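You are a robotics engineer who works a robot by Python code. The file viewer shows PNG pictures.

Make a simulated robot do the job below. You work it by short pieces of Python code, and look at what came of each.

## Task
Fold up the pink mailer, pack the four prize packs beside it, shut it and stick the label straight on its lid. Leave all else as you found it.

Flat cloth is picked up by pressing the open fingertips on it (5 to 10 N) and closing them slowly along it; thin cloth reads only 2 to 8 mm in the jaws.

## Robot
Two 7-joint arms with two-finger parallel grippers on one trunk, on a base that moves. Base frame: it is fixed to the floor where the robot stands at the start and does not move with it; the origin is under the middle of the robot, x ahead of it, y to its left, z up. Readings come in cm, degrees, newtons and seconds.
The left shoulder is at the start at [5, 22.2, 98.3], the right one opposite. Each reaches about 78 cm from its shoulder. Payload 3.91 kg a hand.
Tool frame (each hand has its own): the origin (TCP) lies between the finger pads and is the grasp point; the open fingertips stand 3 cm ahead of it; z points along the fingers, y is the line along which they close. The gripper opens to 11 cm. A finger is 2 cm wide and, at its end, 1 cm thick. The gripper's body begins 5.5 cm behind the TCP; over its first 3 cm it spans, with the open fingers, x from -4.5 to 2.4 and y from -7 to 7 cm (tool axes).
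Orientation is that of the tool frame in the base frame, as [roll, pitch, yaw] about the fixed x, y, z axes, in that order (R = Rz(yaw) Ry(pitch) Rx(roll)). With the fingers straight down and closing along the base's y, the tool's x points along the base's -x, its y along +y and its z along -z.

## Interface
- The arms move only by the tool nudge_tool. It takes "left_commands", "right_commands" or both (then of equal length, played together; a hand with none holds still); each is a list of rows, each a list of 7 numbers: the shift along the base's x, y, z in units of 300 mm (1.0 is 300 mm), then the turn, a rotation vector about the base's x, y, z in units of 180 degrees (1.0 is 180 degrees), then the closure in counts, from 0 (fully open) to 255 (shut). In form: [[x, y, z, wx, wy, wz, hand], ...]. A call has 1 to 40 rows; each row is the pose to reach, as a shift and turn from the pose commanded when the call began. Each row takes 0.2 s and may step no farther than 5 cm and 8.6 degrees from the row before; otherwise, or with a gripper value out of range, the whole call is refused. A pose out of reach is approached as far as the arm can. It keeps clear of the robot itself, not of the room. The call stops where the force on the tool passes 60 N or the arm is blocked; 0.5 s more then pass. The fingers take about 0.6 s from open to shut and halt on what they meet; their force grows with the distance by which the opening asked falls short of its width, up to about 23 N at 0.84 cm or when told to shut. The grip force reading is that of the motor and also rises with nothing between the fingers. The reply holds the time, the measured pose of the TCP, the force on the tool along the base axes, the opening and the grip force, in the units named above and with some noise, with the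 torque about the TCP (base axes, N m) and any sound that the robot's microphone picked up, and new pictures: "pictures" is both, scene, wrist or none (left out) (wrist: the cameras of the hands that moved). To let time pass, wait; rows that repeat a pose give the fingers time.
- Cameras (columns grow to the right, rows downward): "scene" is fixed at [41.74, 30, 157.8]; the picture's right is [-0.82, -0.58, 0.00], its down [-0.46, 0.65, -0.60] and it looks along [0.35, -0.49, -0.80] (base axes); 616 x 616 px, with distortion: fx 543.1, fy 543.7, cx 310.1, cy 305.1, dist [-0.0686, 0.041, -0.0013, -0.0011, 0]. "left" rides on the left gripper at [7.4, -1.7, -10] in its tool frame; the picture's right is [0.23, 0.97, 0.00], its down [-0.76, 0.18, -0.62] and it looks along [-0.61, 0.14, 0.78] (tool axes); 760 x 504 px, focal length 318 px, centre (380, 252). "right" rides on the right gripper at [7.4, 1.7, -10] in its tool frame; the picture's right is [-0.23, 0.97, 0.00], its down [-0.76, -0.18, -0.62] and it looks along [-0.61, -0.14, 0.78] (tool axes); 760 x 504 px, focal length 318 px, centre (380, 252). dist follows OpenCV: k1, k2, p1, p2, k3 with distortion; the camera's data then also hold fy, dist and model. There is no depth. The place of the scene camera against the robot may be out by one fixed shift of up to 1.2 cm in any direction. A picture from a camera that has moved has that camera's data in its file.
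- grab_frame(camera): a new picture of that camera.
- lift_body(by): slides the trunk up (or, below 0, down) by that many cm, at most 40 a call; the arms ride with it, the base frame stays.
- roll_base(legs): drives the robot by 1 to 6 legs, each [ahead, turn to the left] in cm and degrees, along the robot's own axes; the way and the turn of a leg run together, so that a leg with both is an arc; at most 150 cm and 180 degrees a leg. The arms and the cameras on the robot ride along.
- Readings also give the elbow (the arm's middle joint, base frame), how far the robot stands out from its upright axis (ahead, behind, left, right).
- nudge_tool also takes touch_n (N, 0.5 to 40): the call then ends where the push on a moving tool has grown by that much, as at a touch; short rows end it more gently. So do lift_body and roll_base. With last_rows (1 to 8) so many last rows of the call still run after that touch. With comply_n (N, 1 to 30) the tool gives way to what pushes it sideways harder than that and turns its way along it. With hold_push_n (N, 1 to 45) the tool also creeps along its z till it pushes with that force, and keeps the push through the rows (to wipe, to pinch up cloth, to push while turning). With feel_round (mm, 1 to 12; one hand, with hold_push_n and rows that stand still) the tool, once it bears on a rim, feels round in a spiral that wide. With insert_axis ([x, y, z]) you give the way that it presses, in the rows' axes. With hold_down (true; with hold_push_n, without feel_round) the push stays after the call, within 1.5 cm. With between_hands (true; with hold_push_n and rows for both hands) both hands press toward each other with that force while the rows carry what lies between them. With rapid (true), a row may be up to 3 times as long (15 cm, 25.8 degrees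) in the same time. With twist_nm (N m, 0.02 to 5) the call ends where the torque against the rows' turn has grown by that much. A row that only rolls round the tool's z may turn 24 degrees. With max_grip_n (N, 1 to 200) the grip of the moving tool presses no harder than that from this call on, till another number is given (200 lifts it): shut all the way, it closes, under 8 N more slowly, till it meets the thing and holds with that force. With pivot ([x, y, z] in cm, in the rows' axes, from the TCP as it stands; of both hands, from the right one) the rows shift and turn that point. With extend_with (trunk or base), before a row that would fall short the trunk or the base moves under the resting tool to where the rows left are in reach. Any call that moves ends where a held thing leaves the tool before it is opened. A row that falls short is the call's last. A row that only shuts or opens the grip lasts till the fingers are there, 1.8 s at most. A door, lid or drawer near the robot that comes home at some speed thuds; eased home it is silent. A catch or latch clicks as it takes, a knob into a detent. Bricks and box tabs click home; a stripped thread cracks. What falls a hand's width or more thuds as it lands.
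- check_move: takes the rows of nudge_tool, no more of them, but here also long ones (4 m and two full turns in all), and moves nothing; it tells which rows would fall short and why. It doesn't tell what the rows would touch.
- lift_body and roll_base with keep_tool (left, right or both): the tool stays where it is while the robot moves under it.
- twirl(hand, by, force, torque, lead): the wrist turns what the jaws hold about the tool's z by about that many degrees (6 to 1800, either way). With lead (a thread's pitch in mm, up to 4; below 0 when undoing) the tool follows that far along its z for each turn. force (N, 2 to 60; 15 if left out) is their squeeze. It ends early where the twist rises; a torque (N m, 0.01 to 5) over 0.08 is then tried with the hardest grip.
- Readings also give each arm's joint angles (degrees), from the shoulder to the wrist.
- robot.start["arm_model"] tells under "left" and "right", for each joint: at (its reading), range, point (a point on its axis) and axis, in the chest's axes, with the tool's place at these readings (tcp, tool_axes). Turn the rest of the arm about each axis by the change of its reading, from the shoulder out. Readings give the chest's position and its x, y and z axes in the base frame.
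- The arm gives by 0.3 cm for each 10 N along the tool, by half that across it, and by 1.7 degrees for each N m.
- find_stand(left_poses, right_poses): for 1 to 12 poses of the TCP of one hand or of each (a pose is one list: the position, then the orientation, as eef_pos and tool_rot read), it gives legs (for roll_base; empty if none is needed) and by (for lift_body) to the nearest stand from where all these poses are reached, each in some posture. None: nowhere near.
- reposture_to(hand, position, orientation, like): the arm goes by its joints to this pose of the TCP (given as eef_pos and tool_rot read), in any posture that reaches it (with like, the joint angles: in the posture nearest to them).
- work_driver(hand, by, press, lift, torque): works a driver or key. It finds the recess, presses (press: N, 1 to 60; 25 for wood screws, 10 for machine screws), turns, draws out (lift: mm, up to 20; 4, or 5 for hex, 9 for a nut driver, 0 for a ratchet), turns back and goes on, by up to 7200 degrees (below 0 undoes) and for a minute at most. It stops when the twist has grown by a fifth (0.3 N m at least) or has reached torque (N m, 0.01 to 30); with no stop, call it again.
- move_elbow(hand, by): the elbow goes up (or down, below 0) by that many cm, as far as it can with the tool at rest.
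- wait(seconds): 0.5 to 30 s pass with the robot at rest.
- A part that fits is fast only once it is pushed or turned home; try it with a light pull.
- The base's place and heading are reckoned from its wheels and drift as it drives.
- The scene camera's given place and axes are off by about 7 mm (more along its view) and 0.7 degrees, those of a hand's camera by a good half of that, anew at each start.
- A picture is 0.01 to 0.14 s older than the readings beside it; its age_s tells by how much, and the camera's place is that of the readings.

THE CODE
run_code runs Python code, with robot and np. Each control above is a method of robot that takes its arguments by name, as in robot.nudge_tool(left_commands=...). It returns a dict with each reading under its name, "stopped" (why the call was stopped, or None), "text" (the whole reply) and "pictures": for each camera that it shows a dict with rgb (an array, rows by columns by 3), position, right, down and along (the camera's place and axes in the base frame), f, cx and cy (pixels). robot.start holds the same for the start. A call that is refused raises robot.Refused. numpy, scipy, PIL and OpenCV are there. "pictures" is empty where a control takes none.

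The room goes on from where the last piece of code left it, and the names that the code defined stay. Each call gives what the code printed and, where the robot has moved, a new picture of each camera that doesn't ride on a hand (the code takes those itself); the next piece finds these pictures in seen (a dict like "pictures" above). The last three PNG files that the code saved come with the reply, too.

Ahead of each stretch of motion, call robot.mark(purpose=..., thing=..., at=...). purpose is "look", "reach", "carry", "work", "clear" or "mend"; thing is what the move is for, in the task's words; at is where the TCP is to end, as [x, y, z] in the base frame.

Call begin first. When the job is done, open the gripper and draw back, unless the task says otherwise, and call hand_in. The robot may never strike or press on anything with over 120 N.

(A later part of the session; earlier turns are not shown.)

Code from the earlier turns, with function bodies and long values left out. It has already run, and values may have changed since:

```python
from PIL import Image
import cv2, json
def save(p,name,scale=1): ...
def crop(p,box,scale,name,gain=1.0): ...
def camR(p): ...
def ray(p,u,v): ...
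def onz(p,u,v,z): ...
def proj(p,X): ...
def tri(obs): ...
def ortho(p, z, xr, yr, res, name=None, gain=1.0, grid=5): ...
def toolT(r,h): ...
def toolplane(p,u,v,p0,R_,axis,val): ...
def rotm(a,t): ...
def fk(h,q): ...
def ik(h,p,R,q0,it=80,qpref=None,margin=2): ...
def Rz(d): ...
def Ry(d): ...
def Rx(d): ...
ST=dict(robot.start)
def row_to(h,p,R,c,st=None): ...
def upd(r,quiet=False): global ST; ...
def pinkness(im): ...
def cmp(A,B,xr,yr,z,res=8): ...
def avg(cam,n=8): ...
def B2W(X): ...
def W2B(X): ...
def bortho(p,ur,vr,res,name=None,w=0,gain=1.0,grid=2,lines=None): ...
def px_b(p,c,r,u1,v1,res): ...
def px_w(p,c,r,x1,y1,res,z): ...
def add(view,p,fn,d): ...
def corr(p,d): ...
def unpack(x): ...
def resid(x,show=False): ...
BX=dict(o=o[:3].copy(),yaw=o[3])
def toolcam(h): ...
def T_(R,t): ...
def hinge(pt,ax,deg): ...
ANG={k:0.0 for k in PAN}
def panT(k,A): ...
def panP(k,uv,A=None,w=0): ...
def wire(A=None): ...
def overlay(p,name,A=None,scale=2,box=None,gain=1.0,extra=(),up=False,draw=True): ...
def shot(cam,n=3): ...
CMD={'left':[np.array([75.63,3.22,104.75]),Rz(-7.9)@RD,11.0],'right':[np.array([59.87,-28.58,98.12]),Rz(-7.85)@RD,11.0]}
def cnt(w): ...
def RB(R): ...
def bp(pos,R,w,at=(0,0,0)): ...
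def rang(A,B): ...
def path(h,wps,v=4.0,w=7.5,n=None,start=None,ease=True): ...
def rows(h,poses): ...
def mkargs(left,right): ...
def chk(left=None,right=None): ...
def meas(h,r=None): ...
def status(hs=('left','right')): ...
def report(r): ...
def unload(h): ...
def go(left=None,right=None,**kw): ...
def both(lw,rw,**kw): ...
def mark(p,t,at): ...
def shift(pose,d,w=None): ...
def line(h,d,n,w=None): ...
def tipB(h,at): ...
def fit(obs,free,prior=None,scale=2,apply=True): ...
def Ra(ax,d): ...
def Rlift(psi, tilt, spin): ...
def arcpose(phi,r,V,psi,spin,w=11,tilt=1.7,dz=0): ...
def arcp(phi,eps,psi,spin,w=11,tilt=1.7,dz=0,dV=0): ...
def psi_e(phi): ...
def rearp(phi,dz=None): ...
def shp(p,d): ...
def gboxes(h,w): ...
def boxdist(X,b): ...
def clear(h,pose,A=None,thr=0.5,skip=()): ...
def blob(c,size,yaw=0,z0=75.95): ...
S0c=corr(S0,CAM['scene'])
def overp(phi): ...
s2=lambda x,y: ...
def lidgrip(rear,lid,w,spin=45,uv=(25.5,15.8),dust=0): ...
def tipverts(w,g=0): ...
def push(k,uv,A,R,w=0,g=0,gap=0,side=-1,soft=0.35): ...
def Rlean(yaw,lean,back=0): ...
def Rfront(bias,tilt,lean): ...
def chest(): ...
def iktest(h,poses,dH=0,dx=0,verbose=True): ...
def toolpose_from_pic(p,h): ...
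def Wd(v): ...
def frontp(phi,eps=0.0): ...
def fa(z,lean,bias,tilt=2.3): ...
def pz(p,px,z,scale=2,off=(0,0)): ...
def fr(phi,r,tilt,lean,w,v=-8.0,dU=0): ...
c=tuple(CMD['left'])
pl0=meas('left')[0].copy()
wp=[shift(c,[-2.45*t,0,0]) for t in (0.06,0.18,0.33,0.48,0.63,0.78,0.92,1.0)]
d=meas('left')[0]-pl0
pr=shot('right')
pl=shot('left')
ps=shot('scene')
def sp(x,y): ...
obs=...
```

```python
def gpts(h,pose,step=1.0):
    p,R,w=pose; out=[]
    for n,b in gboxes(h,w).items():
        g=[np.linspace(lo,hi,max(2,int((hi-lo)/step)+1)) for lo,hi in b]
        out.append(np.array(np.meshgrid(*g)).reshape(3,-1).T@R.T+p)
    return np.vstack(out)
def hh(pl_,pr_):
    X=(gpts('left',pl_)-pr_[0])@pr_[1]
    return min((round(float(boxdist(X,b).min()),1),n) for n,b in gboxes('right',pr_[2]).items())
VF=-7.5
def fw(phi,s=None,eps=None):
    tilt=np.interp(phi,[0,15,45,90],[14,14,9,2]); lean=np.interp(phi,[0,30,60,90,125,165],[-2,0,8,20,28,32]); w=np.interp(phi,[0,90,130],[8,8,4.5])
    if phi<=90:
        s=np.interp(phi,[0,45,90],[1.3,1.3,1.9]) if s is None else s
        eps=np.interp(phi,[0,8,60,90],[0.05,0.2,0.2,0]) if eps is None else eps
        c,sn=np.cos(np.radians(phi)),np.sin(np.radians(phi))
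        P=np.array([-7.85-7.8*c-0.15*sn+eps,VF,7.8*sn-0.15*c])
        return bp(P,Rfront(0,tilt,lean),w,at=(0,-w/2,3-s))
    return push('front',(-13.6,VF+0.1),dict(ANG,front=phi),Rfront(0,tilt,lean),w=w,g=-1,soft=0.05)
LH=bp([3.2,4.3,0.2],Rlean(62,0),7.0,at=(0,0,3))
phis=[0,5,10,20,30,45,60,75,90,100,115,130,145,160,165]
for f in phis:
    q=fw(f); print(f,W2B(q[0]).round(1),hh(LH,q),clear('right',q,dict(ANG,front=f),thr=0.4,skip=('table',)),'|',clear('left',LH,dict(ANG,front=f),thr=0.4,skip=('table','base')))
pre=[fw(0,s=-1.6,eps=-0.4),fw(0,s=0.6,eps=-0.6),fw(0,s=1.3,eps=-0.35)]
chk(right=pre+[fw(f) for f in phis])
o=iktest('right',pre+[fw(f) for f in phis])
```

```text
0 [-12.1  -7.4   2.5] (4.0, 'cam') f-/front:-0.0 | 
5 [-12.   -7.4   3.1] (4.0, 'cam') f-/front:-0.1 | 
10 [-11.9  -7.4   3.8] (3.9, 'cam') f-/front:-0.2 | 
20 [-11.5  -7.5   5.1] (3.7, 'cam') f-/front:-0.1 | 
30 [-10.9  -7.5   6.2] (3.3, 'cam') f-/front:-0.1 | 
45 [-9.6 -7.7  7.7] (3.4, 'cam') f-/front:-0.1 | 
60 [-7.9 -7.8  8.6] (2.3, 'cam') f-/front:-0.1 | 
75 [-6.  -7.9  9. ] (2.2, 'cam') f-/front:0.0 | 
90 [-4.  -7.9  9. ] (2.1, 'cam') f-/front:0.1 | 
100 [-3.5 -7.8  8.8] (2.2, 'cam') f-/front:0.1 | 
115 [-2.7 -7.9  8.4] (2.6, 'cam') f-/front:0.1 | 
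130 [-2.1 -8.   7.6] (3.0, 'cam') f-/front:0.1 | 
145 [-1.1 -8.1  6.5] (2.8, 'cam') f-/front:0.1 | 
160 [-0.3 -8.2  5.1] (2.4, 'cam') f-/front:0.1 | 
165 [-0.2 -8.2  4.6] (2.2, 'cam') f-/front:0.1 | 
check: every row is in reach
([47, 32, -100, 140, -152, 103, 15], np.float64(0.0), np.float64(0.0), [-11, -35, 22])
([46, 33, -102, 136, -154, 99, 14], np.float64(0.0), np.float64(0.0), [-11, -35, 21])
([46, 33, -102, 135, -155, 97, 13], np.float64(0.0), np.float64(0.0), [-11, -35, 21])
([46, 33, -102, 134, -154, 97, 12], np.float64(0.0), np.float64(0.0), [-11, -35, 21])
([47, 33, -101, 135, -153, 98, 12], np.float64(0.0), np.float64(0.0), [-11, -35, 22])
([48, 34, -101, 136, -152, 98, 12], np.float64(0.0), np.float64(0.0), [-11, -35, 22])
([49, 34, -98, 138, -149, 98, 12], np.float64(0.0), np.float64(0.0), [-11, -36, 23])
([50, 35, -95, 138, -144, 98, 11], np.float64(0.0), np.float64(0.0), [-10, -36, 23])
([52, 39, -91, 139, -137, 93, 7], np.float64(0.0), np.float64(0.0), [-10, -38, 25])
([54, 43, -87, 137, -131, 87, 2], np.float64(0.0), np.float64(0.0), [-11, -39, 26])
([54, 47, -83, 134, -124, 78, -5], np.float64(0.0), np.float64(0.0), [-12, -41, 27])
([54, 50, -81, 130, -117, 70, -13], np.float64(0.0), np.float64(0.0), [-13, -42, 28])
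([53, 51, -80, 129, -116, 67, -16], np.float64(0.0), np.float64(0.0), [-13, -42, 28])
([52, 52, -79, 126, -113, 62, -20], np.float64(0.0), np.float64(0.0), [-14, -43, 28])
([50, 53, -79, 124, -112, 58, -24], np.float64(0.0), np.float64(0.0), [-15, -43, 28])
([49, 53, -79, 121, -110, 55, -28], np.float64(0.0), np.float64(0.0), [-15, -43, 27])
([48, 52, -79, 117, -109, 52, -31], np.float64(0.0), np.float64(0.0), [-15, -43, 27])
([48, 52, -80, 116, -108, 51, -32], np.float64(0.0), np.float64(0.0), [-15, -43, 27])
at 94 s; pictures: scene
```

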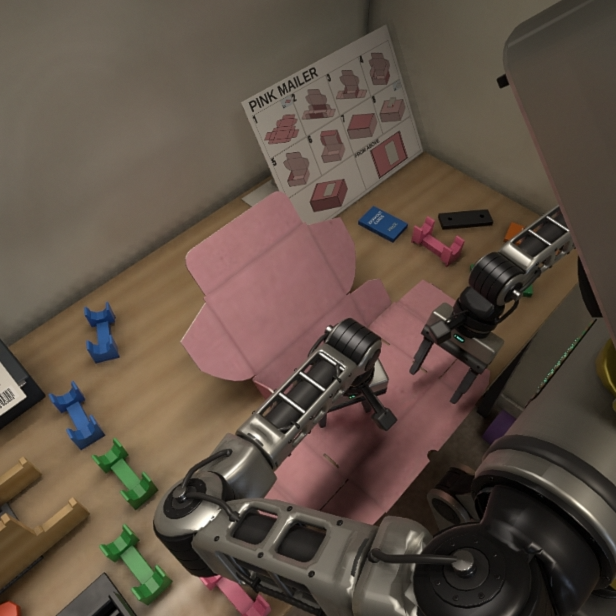

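```python
lw=[bp([0.1,4.3,1.0],Rlean(62,0),7.0,at=(0,0,3)),bp([2.7,4.3,1.1],Rlean(62,0),7.0,at=(0,0,3)),bp([3.2,4.3,0.3],Rlean(62,0),7.0,at=(0,0,3))]
a,b=both(lw,pre,v=3.0,w=7.0)
print(len(a),[hh(x,y)[0] for x,y in zip(a,b)],[clear('right',y,thr=0.25,skip=('table',)) for y in b])
mark('reach','front wall of the mailer',b[-1][0])
if chk(a,b):
    r=go(a,b)
    c=tuple(CMD['left']); mark('work','pink mailer (hold its base down)',c[0])
    r=go(left=[c]*3,hold_push_n=22,hold_down=True)
    pr=shot('right'); overlay(pr,'r.png',scale=2,gain=1.2)
```

```text
7 [4.0, 3.5, 4.7, 4.4, 4.5, 4.6, 4.3] ['', '', '', '', '', '', '']
check: every row is in reach
t 96.2 stopped: None | chest [26.49, -1.9, 115.82] | ["left joints allow a turn about the tool's z of: [230.0, -160.0]", "right joints allow a turn about the tool's z of: [170.0, -70.0]", 'stops so far: 1, the hardest at 74 N']
left B [2.86 4.32 3.22] err [-0.34  0.02 -0.08] [-0.   0.  -0.1] F [-0.3 -0.9  4.5] T [-0.01  0.05  0.01] open 6.99 0.1 q [59, 20, -88, 98, 60, -86, 51]
right B [-12.62  -7.44   2.32] err [-0.04 -0.02 -0.07] [-0.2 -0.1 -0. ] F [ 0.6  0.3 -1. ] T [ 0.01  0.01 -0.03] open 8.01 0.0 q [49, 32, -106, 135, -154, 96, 16]
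t 97.0 stopped: None | chest [26.41, -1.83, 115.8] | ["left joints allow a turn about the tool's z of: [230.0, -160.0]", 'stops so far: 1, the hardest at 74 N']
left B [2.86 4.32 3.2 ] err [-0.09  0.05  0.69] [-0.   0.  -0.1] F [-5.9  3.5 23. ] T [0.12 0.15 0.02] open 6.99 0.0 q [59, 20, -88, 98, 60, -86, 51]
right B [-12.73  -7.22   2.42] err [-0.15  0.2   0.03] [-0.2 -0.2 -0. ] F [ 0.3 -0.6  0.3] T [-0.02 -0.04 -0.02] open 8.01 0.1 q [49, 32, -106, 134, -154, 96, 16]
at 97 s; pictures: scene, r.png
```

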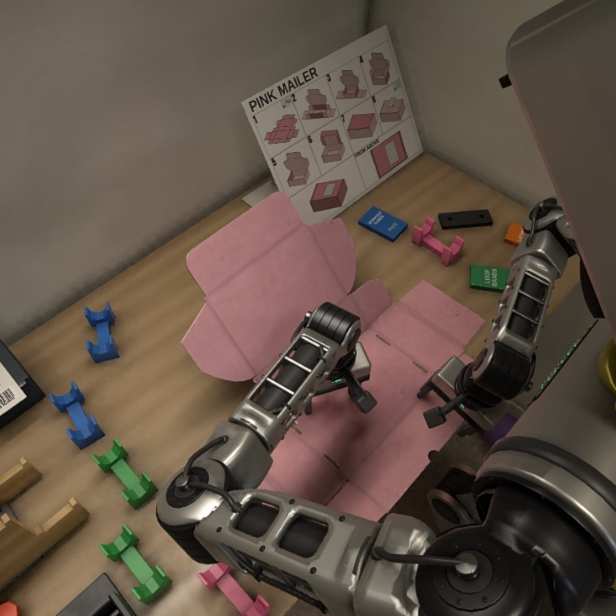

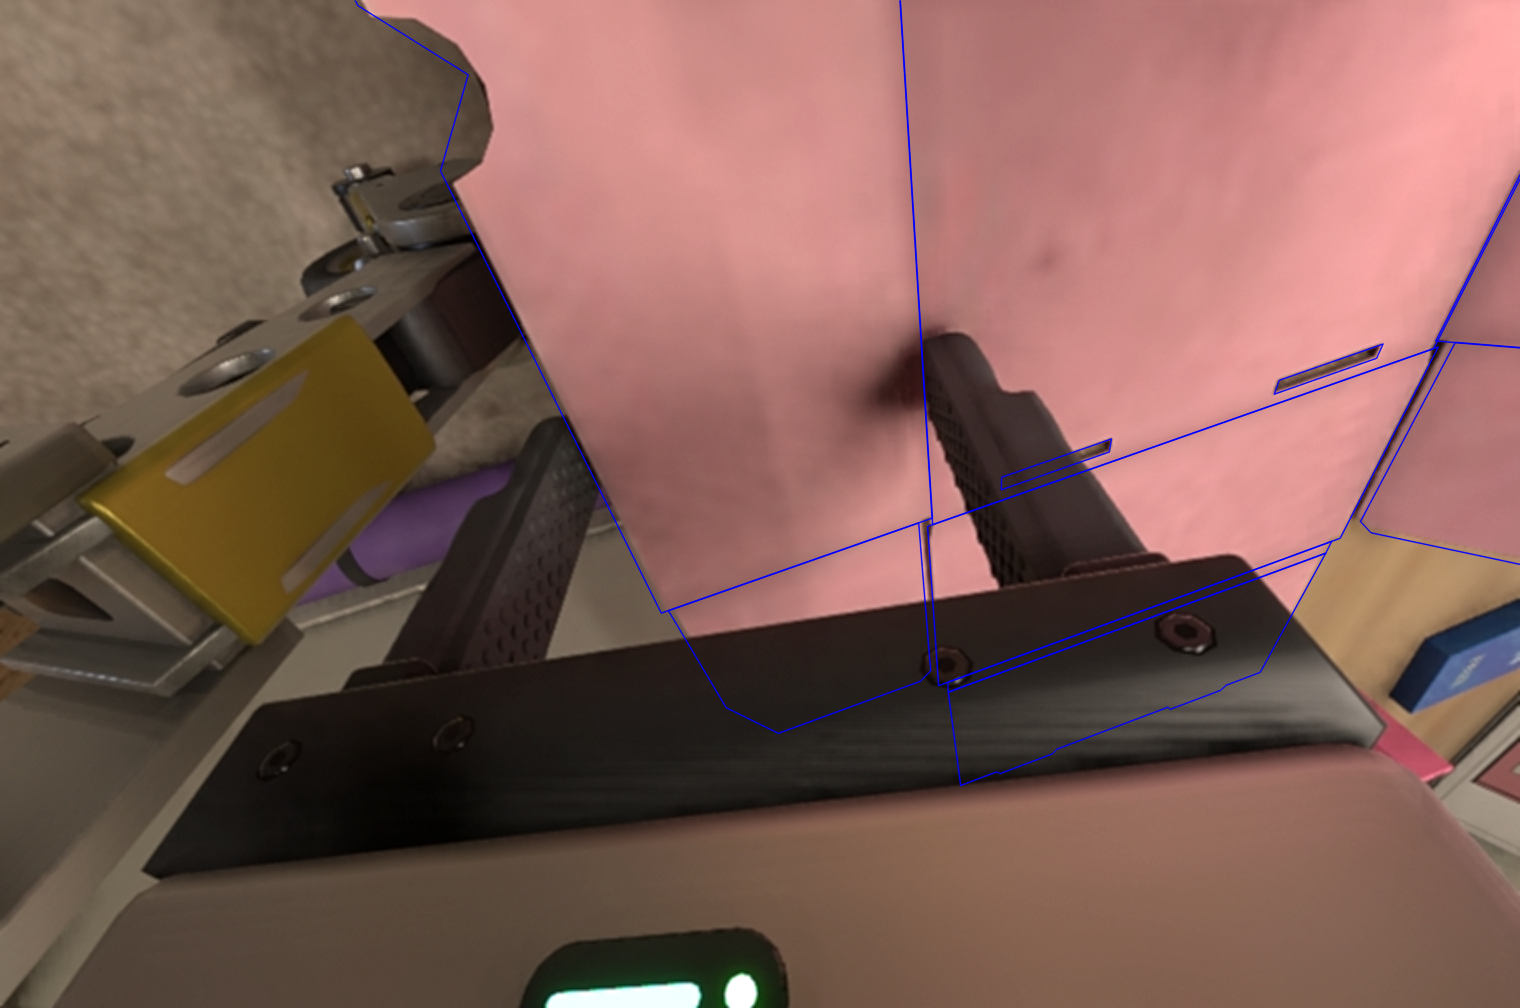

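```python
wp=[fw(0,eps=0.1),fw(1.5,eps=0.3),fw(6,eps=0.38),fw(13,eps=0.42),fw(21,eps=0.45),fw(30,eps=0.45),fw(39,eps=0.45),fw(47,eps=0.4),fw(52,eps=0.35)]
mark('work','front wall of the mailer',fw(162)[0])
r=go(right=wp)
pr=shot('right',1); overlay(pr,'r.png',A=dict(ANG,front=53),scale=2,gain=1.2)
```

```text
t 99.2 stopped: None | chest [26.4, -1.85, 115.78] | ["right joints allow a turn about the tool's z of: [200.0, -220.0]", 'stops so far: 1, the hardest at 74 N']
left B [3.01 4.25 3.18] err [ 0.06 -0.02  0.67] [-0.1 -0.   0.2] F [-1.5  3.  20.6] T [0.09 0.11 0.2 ] open 6.98 0.1 q [59, 20, -87, 98, 60, -86, 51]
right B [-9.01 -7.66  8.35] err [-0.33  0.06  0.16] [-0.2  0.6  0.5] F [-5.1 -1.1  0. ] T [-0.05  0.17  0.09] open 8.13 3.2 q [57, 40, -92, 138, -132, 88, 6]
at 99 s; pictures: scene, r.png
```

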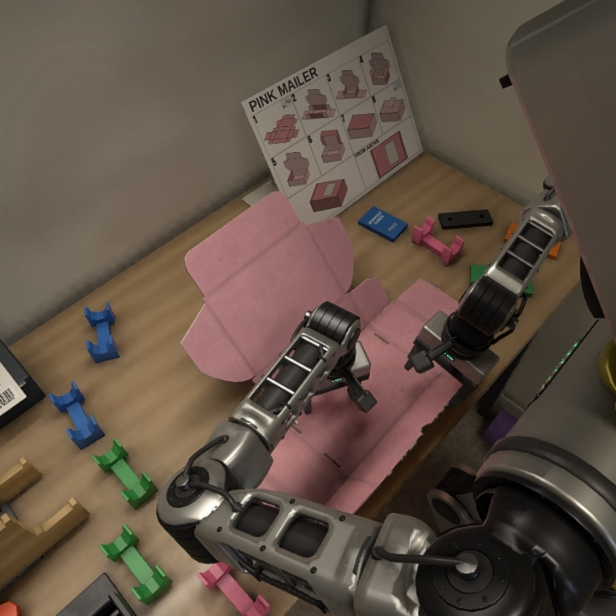

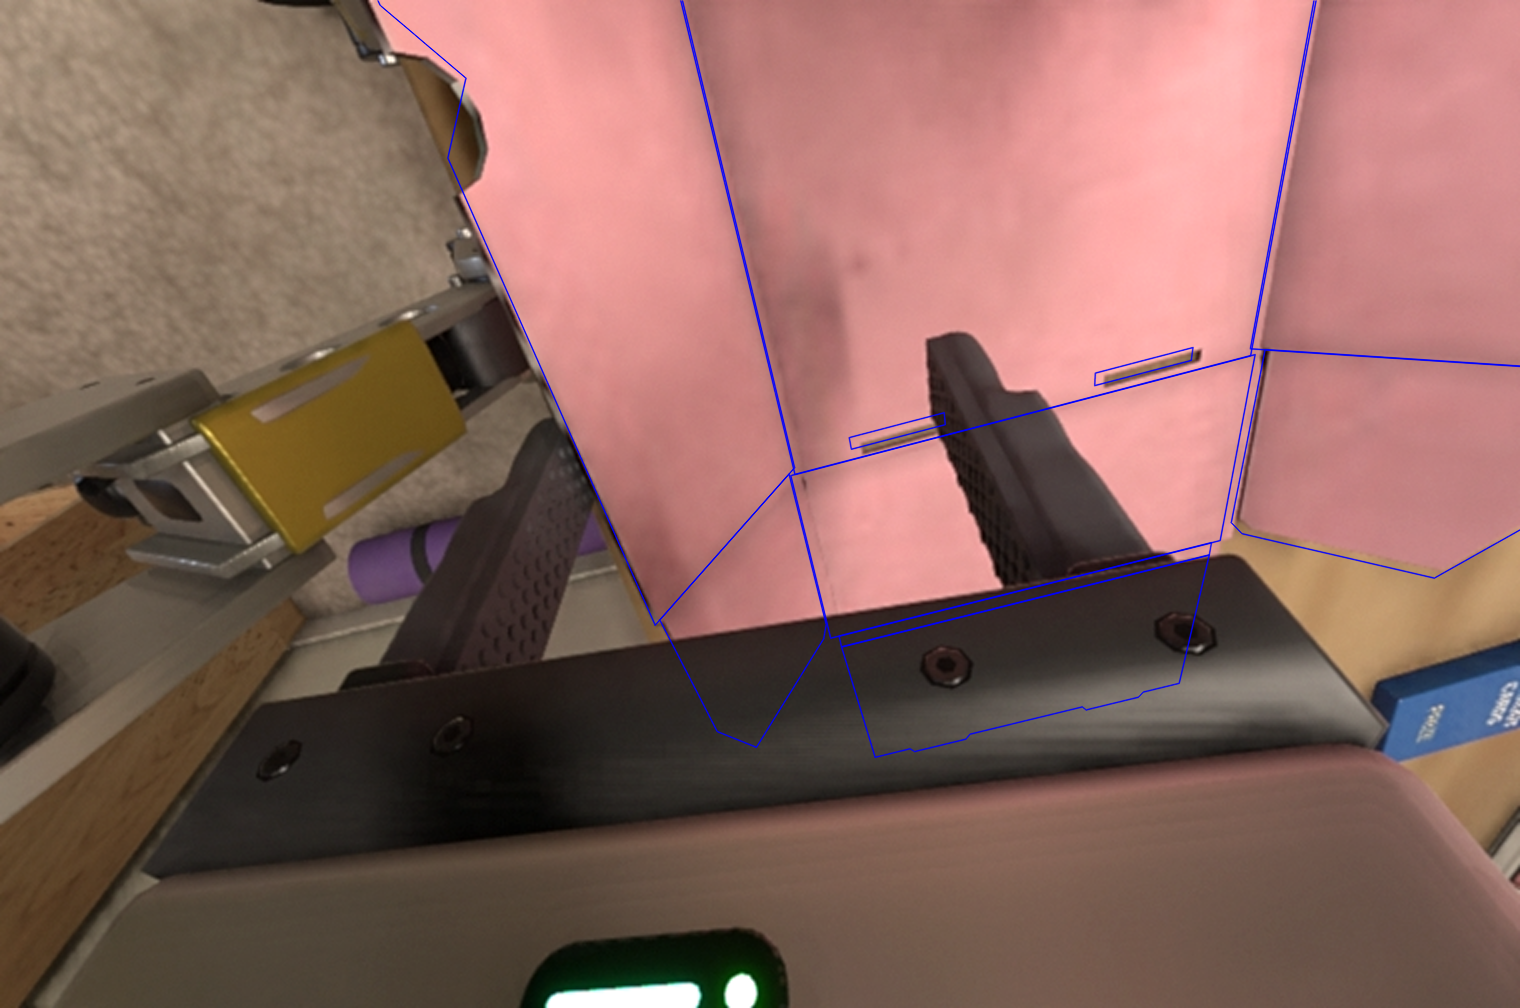

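```python
ANG['front']=50
obs=[(pr,'front',(-15.65,1.05),(392,53)),(pr,'front',(-15.65,-1.05),(461,195)),(pr,'front',(-15.65,-12.05),(659,620)),
     (pr,'base',(5.6,-11.45),(1201,349)),(pr,'base',(2.7,-11.45),(1104,376)),(pr,'base',(-5.6,-11.45),(860,443))]
fit(obs,['u','v','yaw','front'],prior={'yaw':0.7,'v':0.2})
pl=shot('left',1); overlay(pl,'l.png',scale=2,gain=1.2)
wp=[fw(f,eps=e) for f,e in ((57,0.15),(66,0.15),(76,0.1),(86,0.05))]+[fw(f) for f in (97,108,119,130,140,149,156,161,163)]
if chk(right=wp):
    r=go(right=wp)
    pr=shot('right',1); overlay(pr,'r.png',A=dict(ANG,front=163),scale=2,gain=1.2)
    pl=shot('left',1); overlay(pl,'l.png',A=dict(ANG,front=163),scale=2,gain=1.2)
```

```text
fit {'u': 0.23, 'v': -0.31, 'yaw': 0.96, 'front': 48.6} res [0.0, 0.1, -2.1, -1.3, 0.6, 4.8, -1.4, 1.3, 3.7, -0.1, 4.2, -0.0]
check: every row is in reach
t 102.2 stopped: None | chest [26.26, -1.84, 115.79] | ["right joints allow a turn about the tool's z of: [210.0, -140.0]", 'stops so far: 1, the hardest at 74 N']
!! off by [-0.16  0.63  0.35]
left B [2.98 4.44 3.28] err [ 0.18 -0.1   0.77] [-0.3 -0.5  0.4] F [-0.7  1.5 22.3] T [0.08 0.12 0.26] open 6.98 0.1 q [59, 20, -87, 97, 60, -86, 51]
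right B [-0.59 -7.78  5.71] err [-0.36  0.44  0.87] [0.8 1.5 0.5] F [-9.1 -2.2 19.8] T [0.07 0.93 0.12] open 6.43 4.9 q [52, 53, -82, 116, -103, 52, -34]
at 103 s; pictures: scene, r.png, l.png
```

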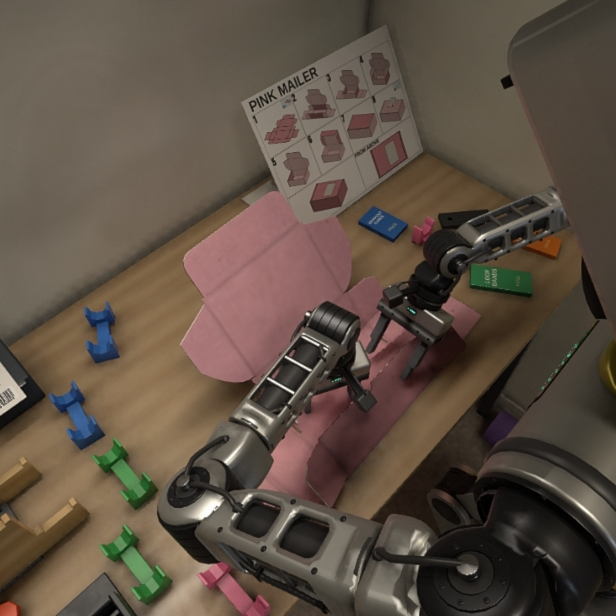

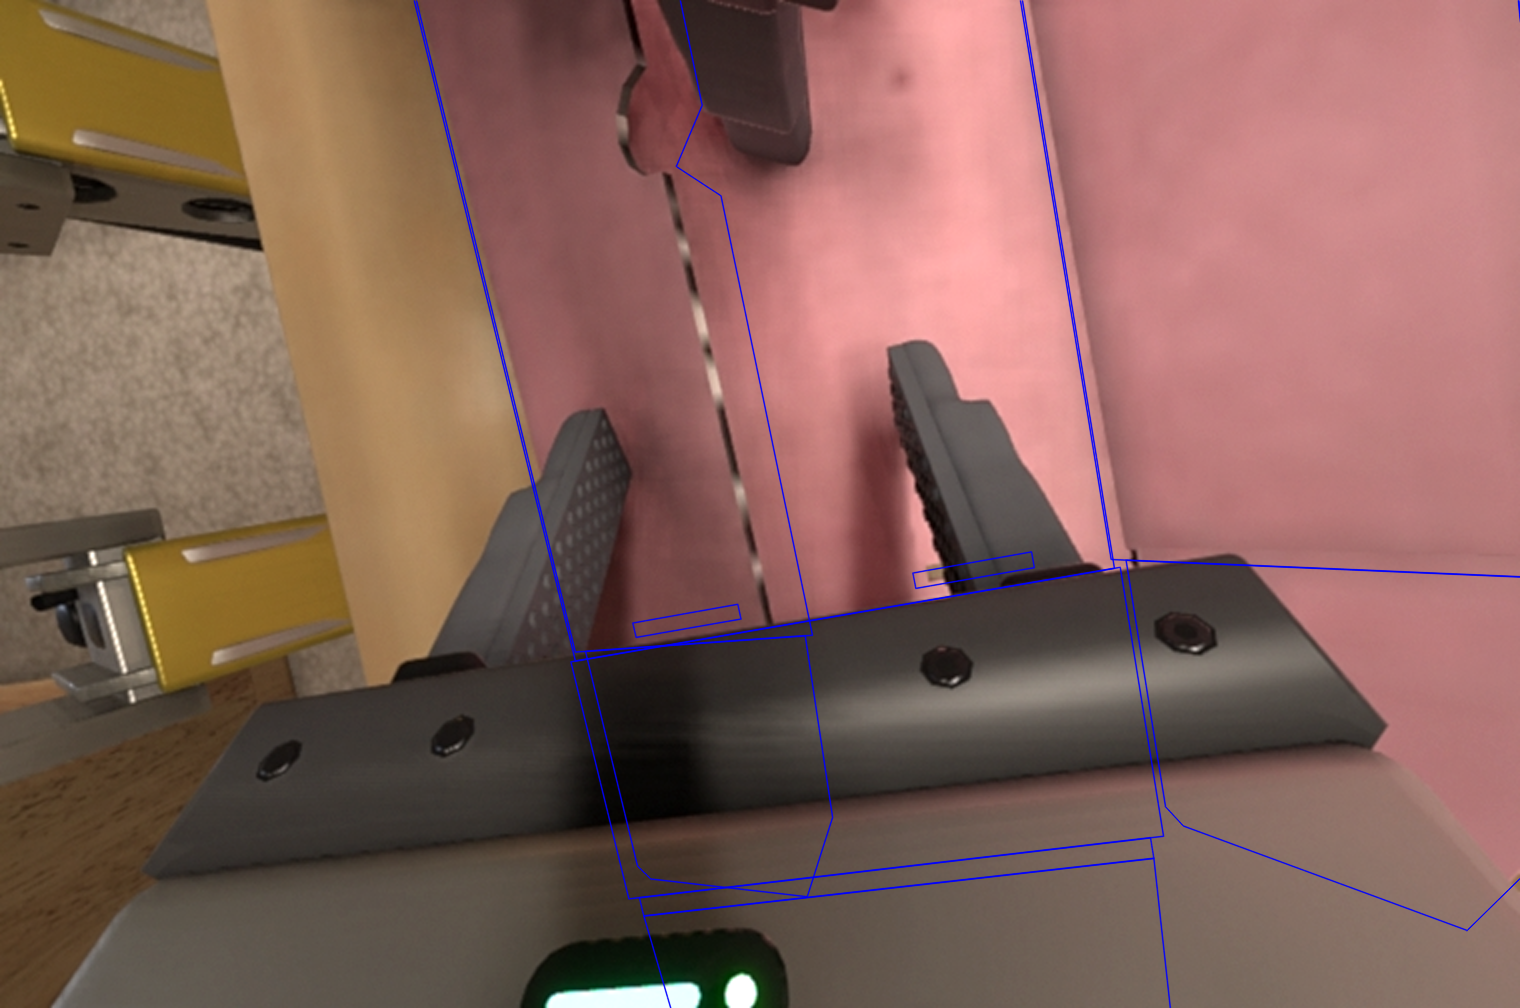

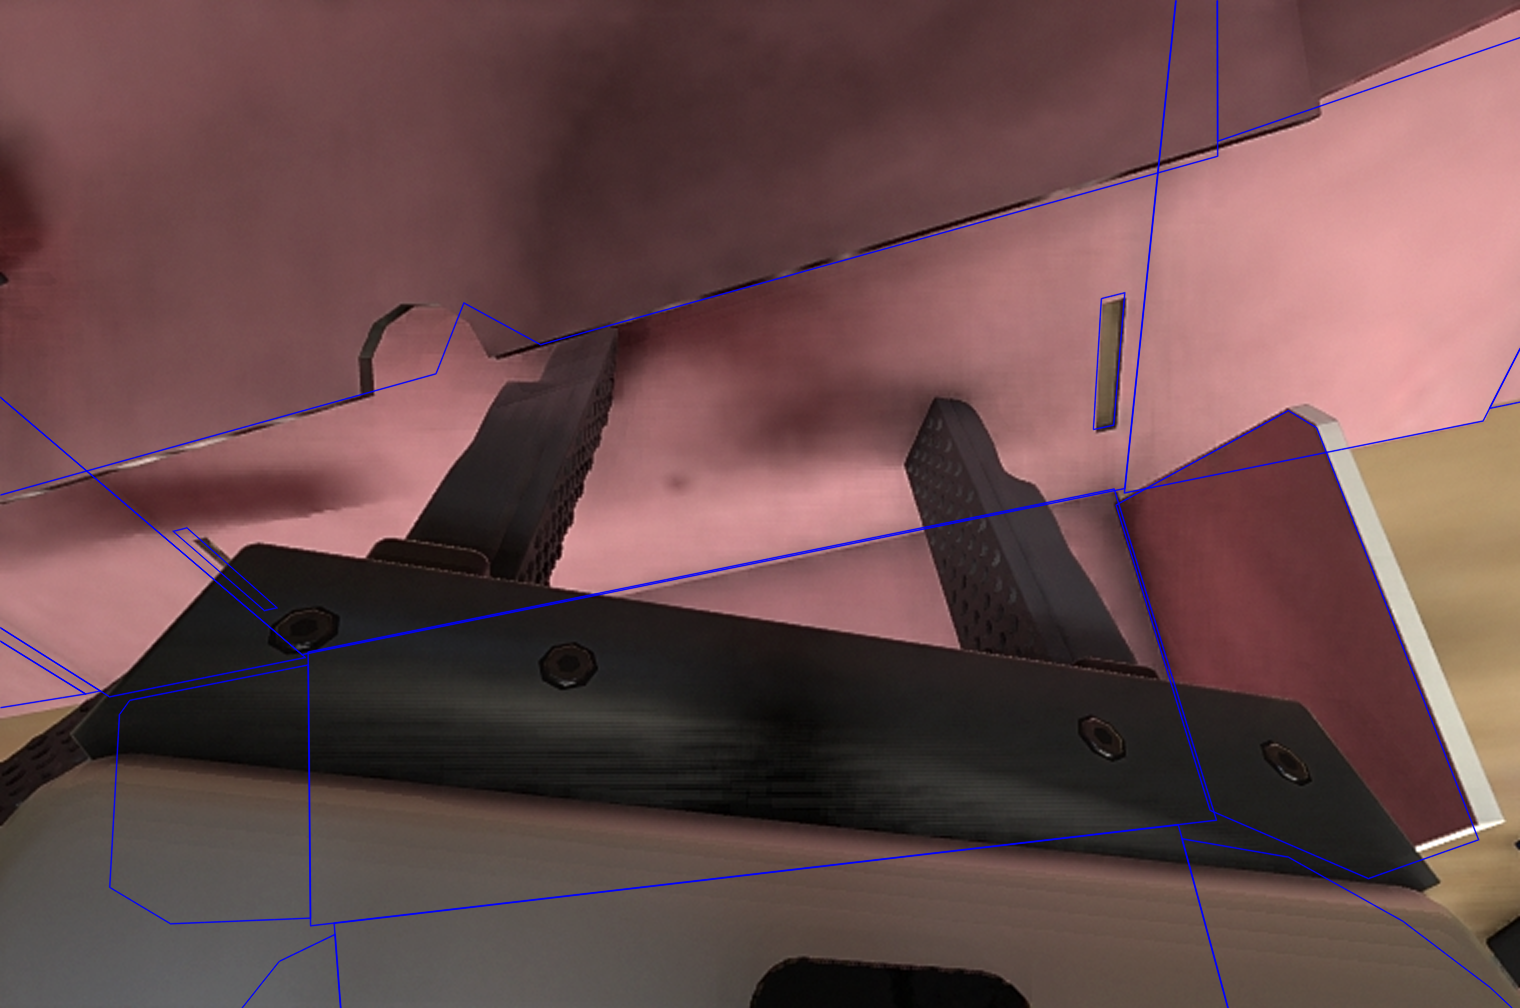

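```python
ANG['front']=145
obs=[(pl,'front',(-15.65,1.05),(497,358)),(pl,'front',(-15.65,-1.05),(373,395)),(pl,'front',(-15.65,12.05),(1320,117)),
     (pl,'base',(2.7,11.45),(1104,301)),(pl,'base',(5.6,11.45),(1097,434)),(pl,'base',(5.6,11.9),(1117,429)),(pl,'base',(2.7,-11.45),(195,540)),
     (pr,'front',(-15.65,1.05),(645,64)),(pr,'front',(-15.65,-1.05),(670,174)),(pr,'base',(2.7,-11.45),(926,567))]
fit(obs,['u','v','yaw','front'])
print(BX)
w=ST['right_opening']
for x in (-0.94,0.94):
    for y in (-w/2,-w/2-0.9,w/2): print(tipB('right',(x,y,3)).round(2))
overlay(pr,'r.png',scale=2,gain=1.2); overlay(pl,'l.png',scale=2,gain=1.2)
ps=shot('scene'); overlay(ps,'s.png',scale=3,box=(120,130,540,560),gain=1.1)
```

```text
fit {'u': 0.17, 'v': 0.08, 'yaw': 0.31, 'front': 148.28} res [-3.3, -0.4, -2.3, -1.6, 0.3, 1.8, 0.4, 3.8, 0.5, -4.7, 0.7, -4.4, 2.9, -1.5, 4.1, 0.9, 2.8, -2.9, -0.4, 0.0]
{'o': array([60.4572235 , -8.37983049, 76.08033797]), 'yaw': np.float64(-5.697803875183301)}
[-3.99 -6.99  2.66]
[-4.89 -6.98  2.66]
[ 2.44 -7.1   2.68]
[-3.97 -5.41  3.67]
[-4.87 -5.39  3.67]
[ 2.46 -5.51  3.69]
at 105 s; pictures: r.png, l.png, s.png
```

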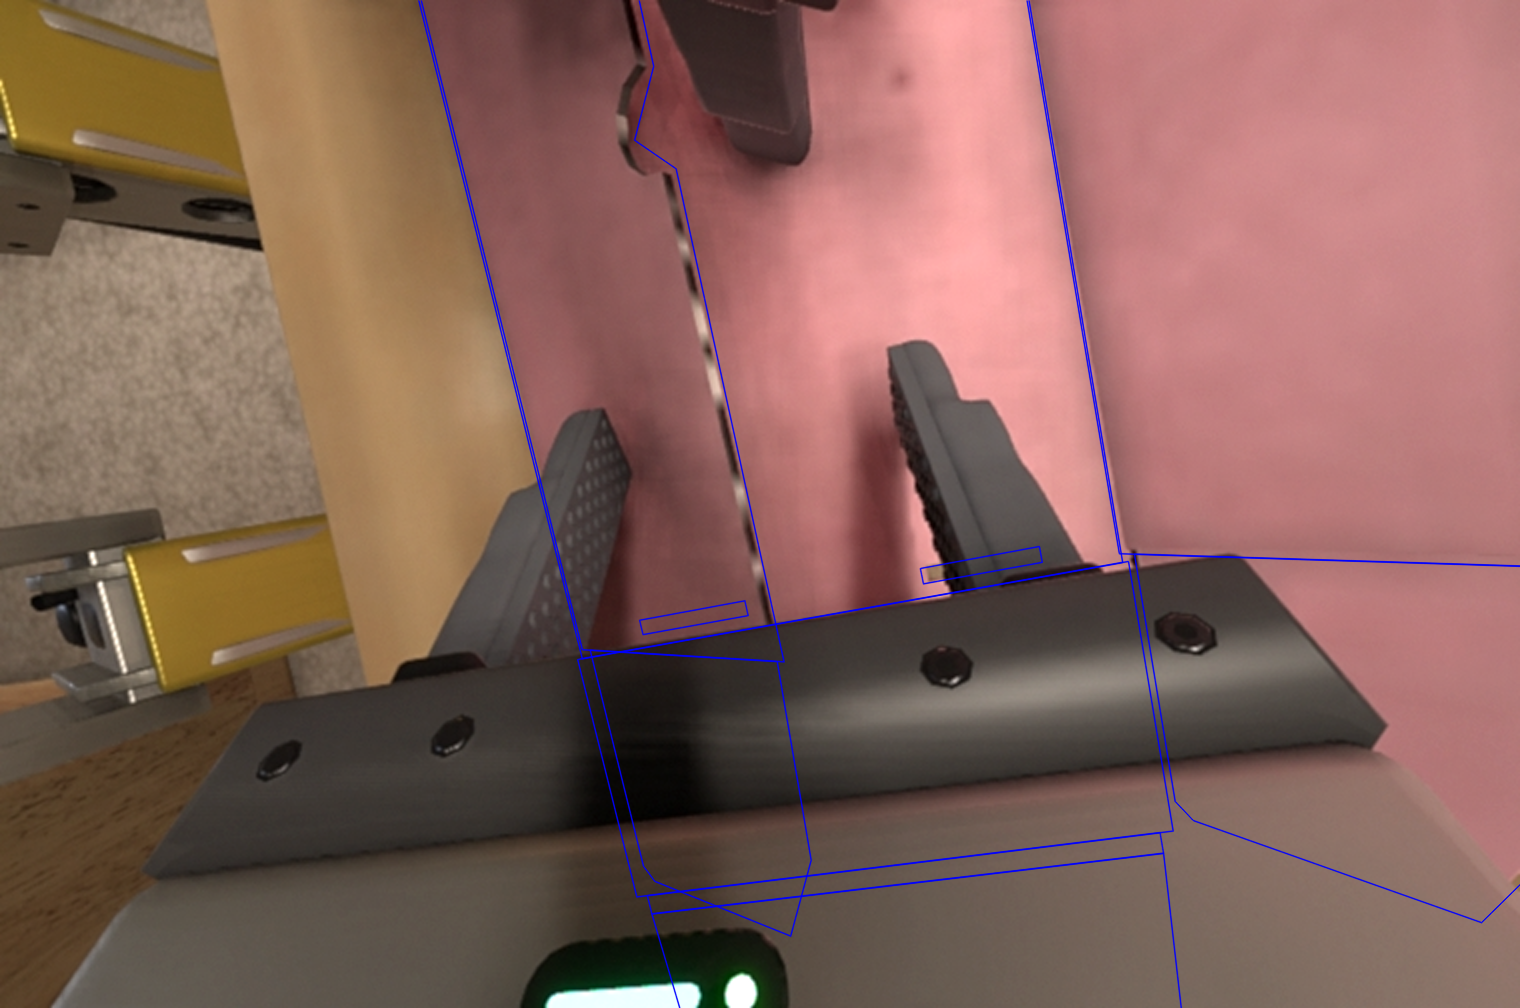

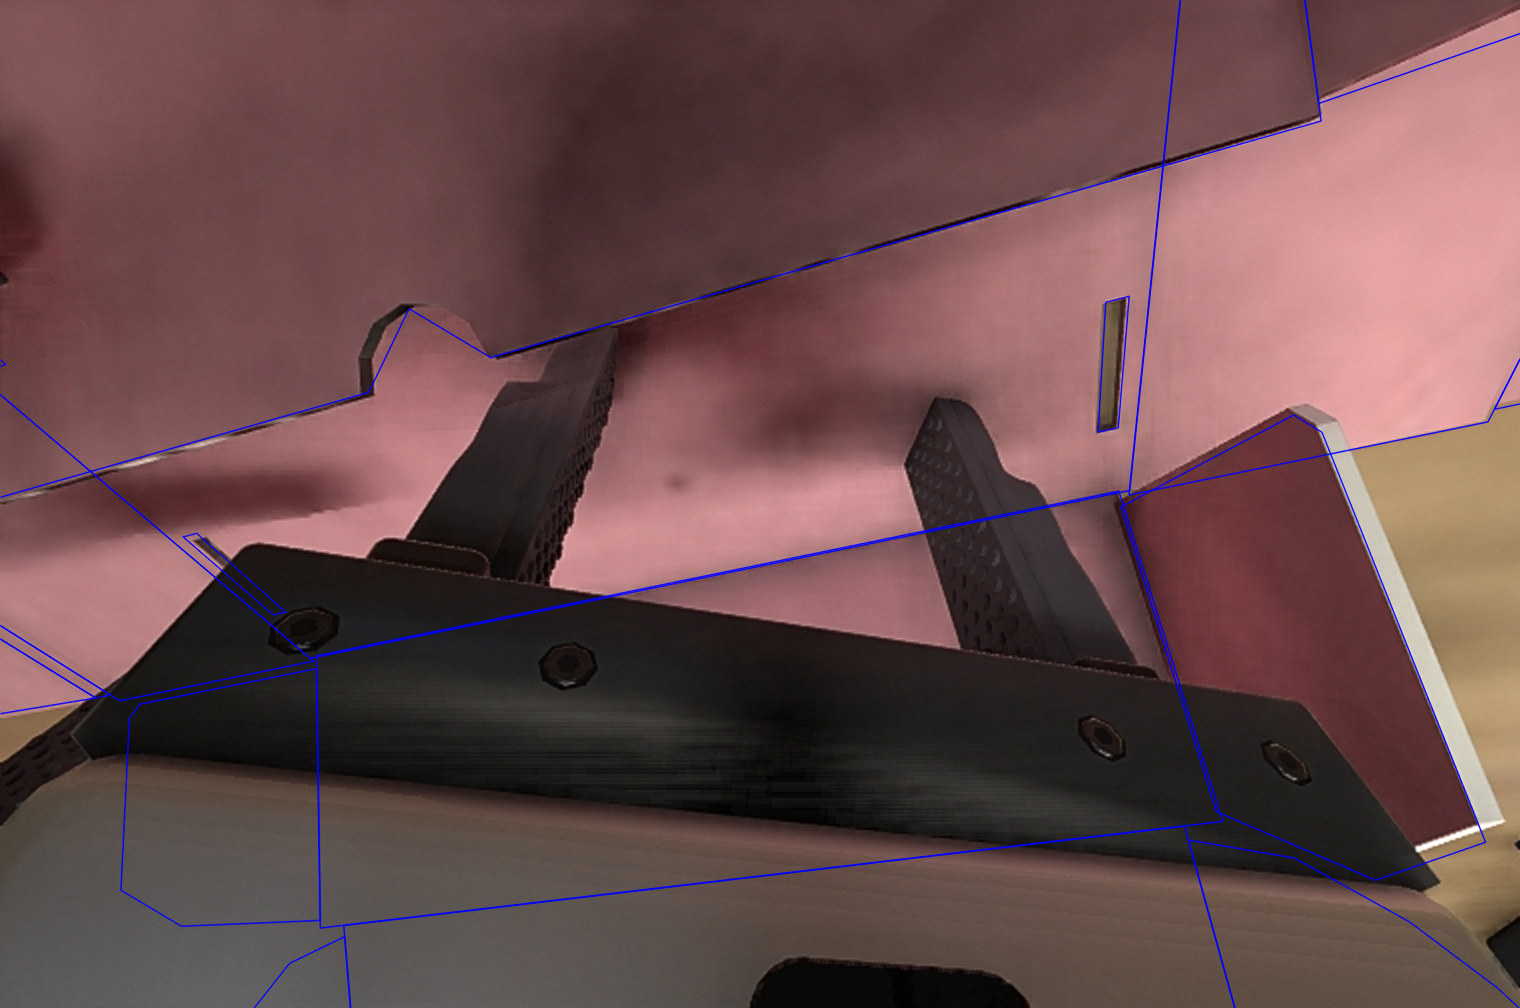

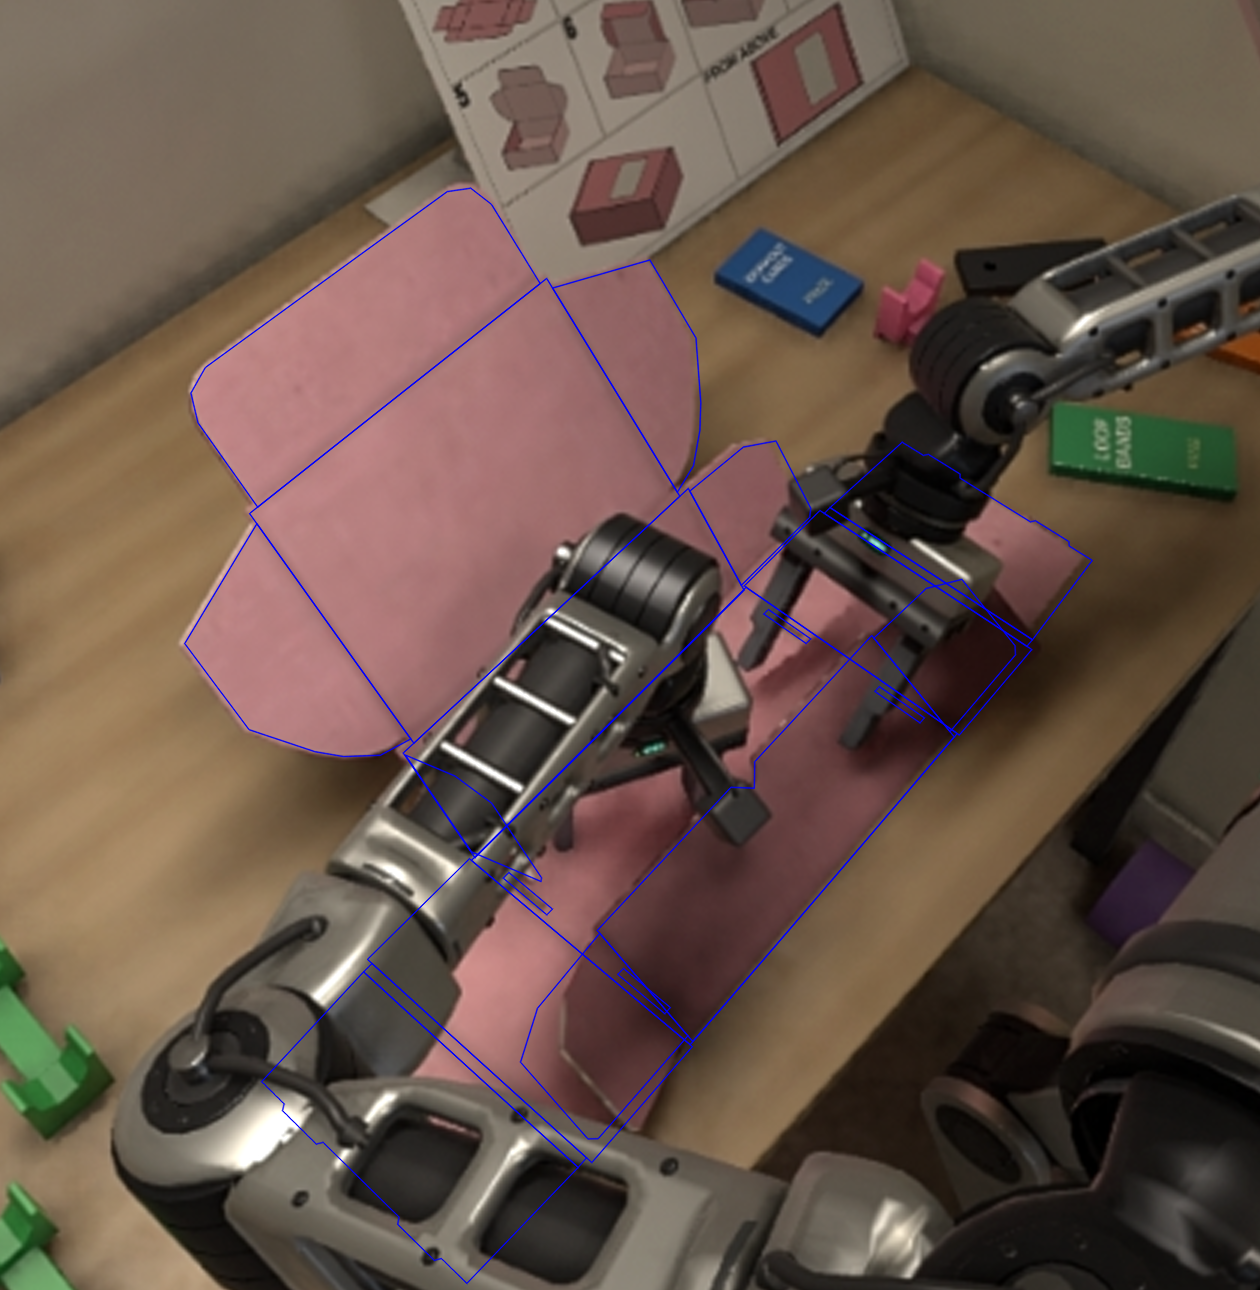

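```python
wp=[fw(138),fw(118),bp([-6.6,-8.8,7.6],Rfront(0,2,20),4.6,at=(0,-2.3,3)),bp([-8.3,-11.5,9.6],Rfront(0,2,16),3.5,at=(0,-1.75,3)),bp([-12.3,-16.8,9.6],Rfront(0,0,10),0.0,at=(0,0,3))]
P=path('right',wp,v=3.0)
mark('reach','front right ear of the mailer',P[-1][0])
if chk(right=P):
    r=go(right=P)
    ANG.update(front=82,efL=-5,efR=-5)
    pr=shot('right'); overlay(pr,'r.png',scale=2,gain=1.2)
    pl=shot('left'); overlay(pl,'l.png',scale=2,gain=1.2)
    ps=shot('scene'); overlay(ps,'s.png',scale=3,box=(120,130,540,560),gain=1.1)
```

```text
check: right hand would fall short: row 7, 8 (row 7: joint 4 at its end (1 is at the shoulder); short by 1.8 cm and 1.0 degrees; the last pose is in reach with the trunk moved by 5.0 cm; with extend_with the robot looks for a place from which the rows are in reach)
at 105 s; pictures: scene
```

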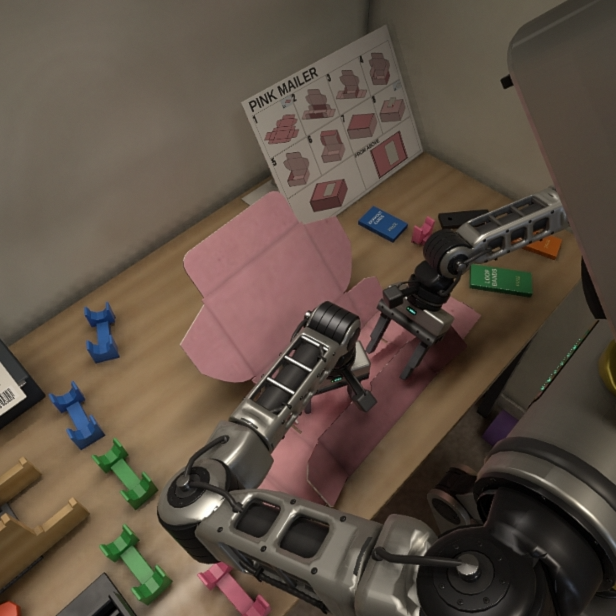

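```python
wp=[fw(138),fw(118),bp([-6.6,-8.8,7.6],Rfront(0,1,25),4.6,at=(0,-2.3,3)),bp([-8.3,-11.5,9.7],Rfront(0,-3,25),3.5,at=(0,-1.75,3)),bp([-12.0,-16.3,9.7],Rfront(0,-8,25),0.0,at=(0,0,3))]
P=path('right',wp,v=3.0)
mark('reach','front right ear of the mailer',P[-1][0])
if chk(right=P):
    r=go(right=P)
    ANG.update(front=82,efL=-5,efR=-5)
    pr=shot('right'); overlay(pr,'r.png',scale=2,gain=1.2)
    pl=shot('left'); overlay(pl,'l.png',scale=2,gain=1.2)
    ps=shot('scene'); overlay(ps,'s.png',scale=3,box=(120,130,540,560),gain=1.1)
```

```text
check: every row is in reach
t 107.7 stopped: None | chest [26.31, -1.76, 115.63] | ["right joints allow a turn about the tool's z of: [210.0, -130.0]", 'stops so far: 1, the hardest at 74 N']
left B [2.85 4.33 3.28] err [ 0.19 -0.11  0.77] [-0.2 -0.3  0.3] F [-1.2  2.1 23.4] T [0.09 0.06 0.29] open 6.98 0.1 q [59, 20, -87, 98, 60, -86, 52]
right B [-11.52 -17.43  12.6 ] err [0.04 0.08 0.14] [ 0.1 -0.3 -0.1] F [0.8 0.1 0.1] T [-0.04 -0.02  0.03] open 3.73 0.1 q [56, 80, -81, 138, -90, 63, -41]
at 110 s; pictures: scene, r.png, l.png, s.png
```

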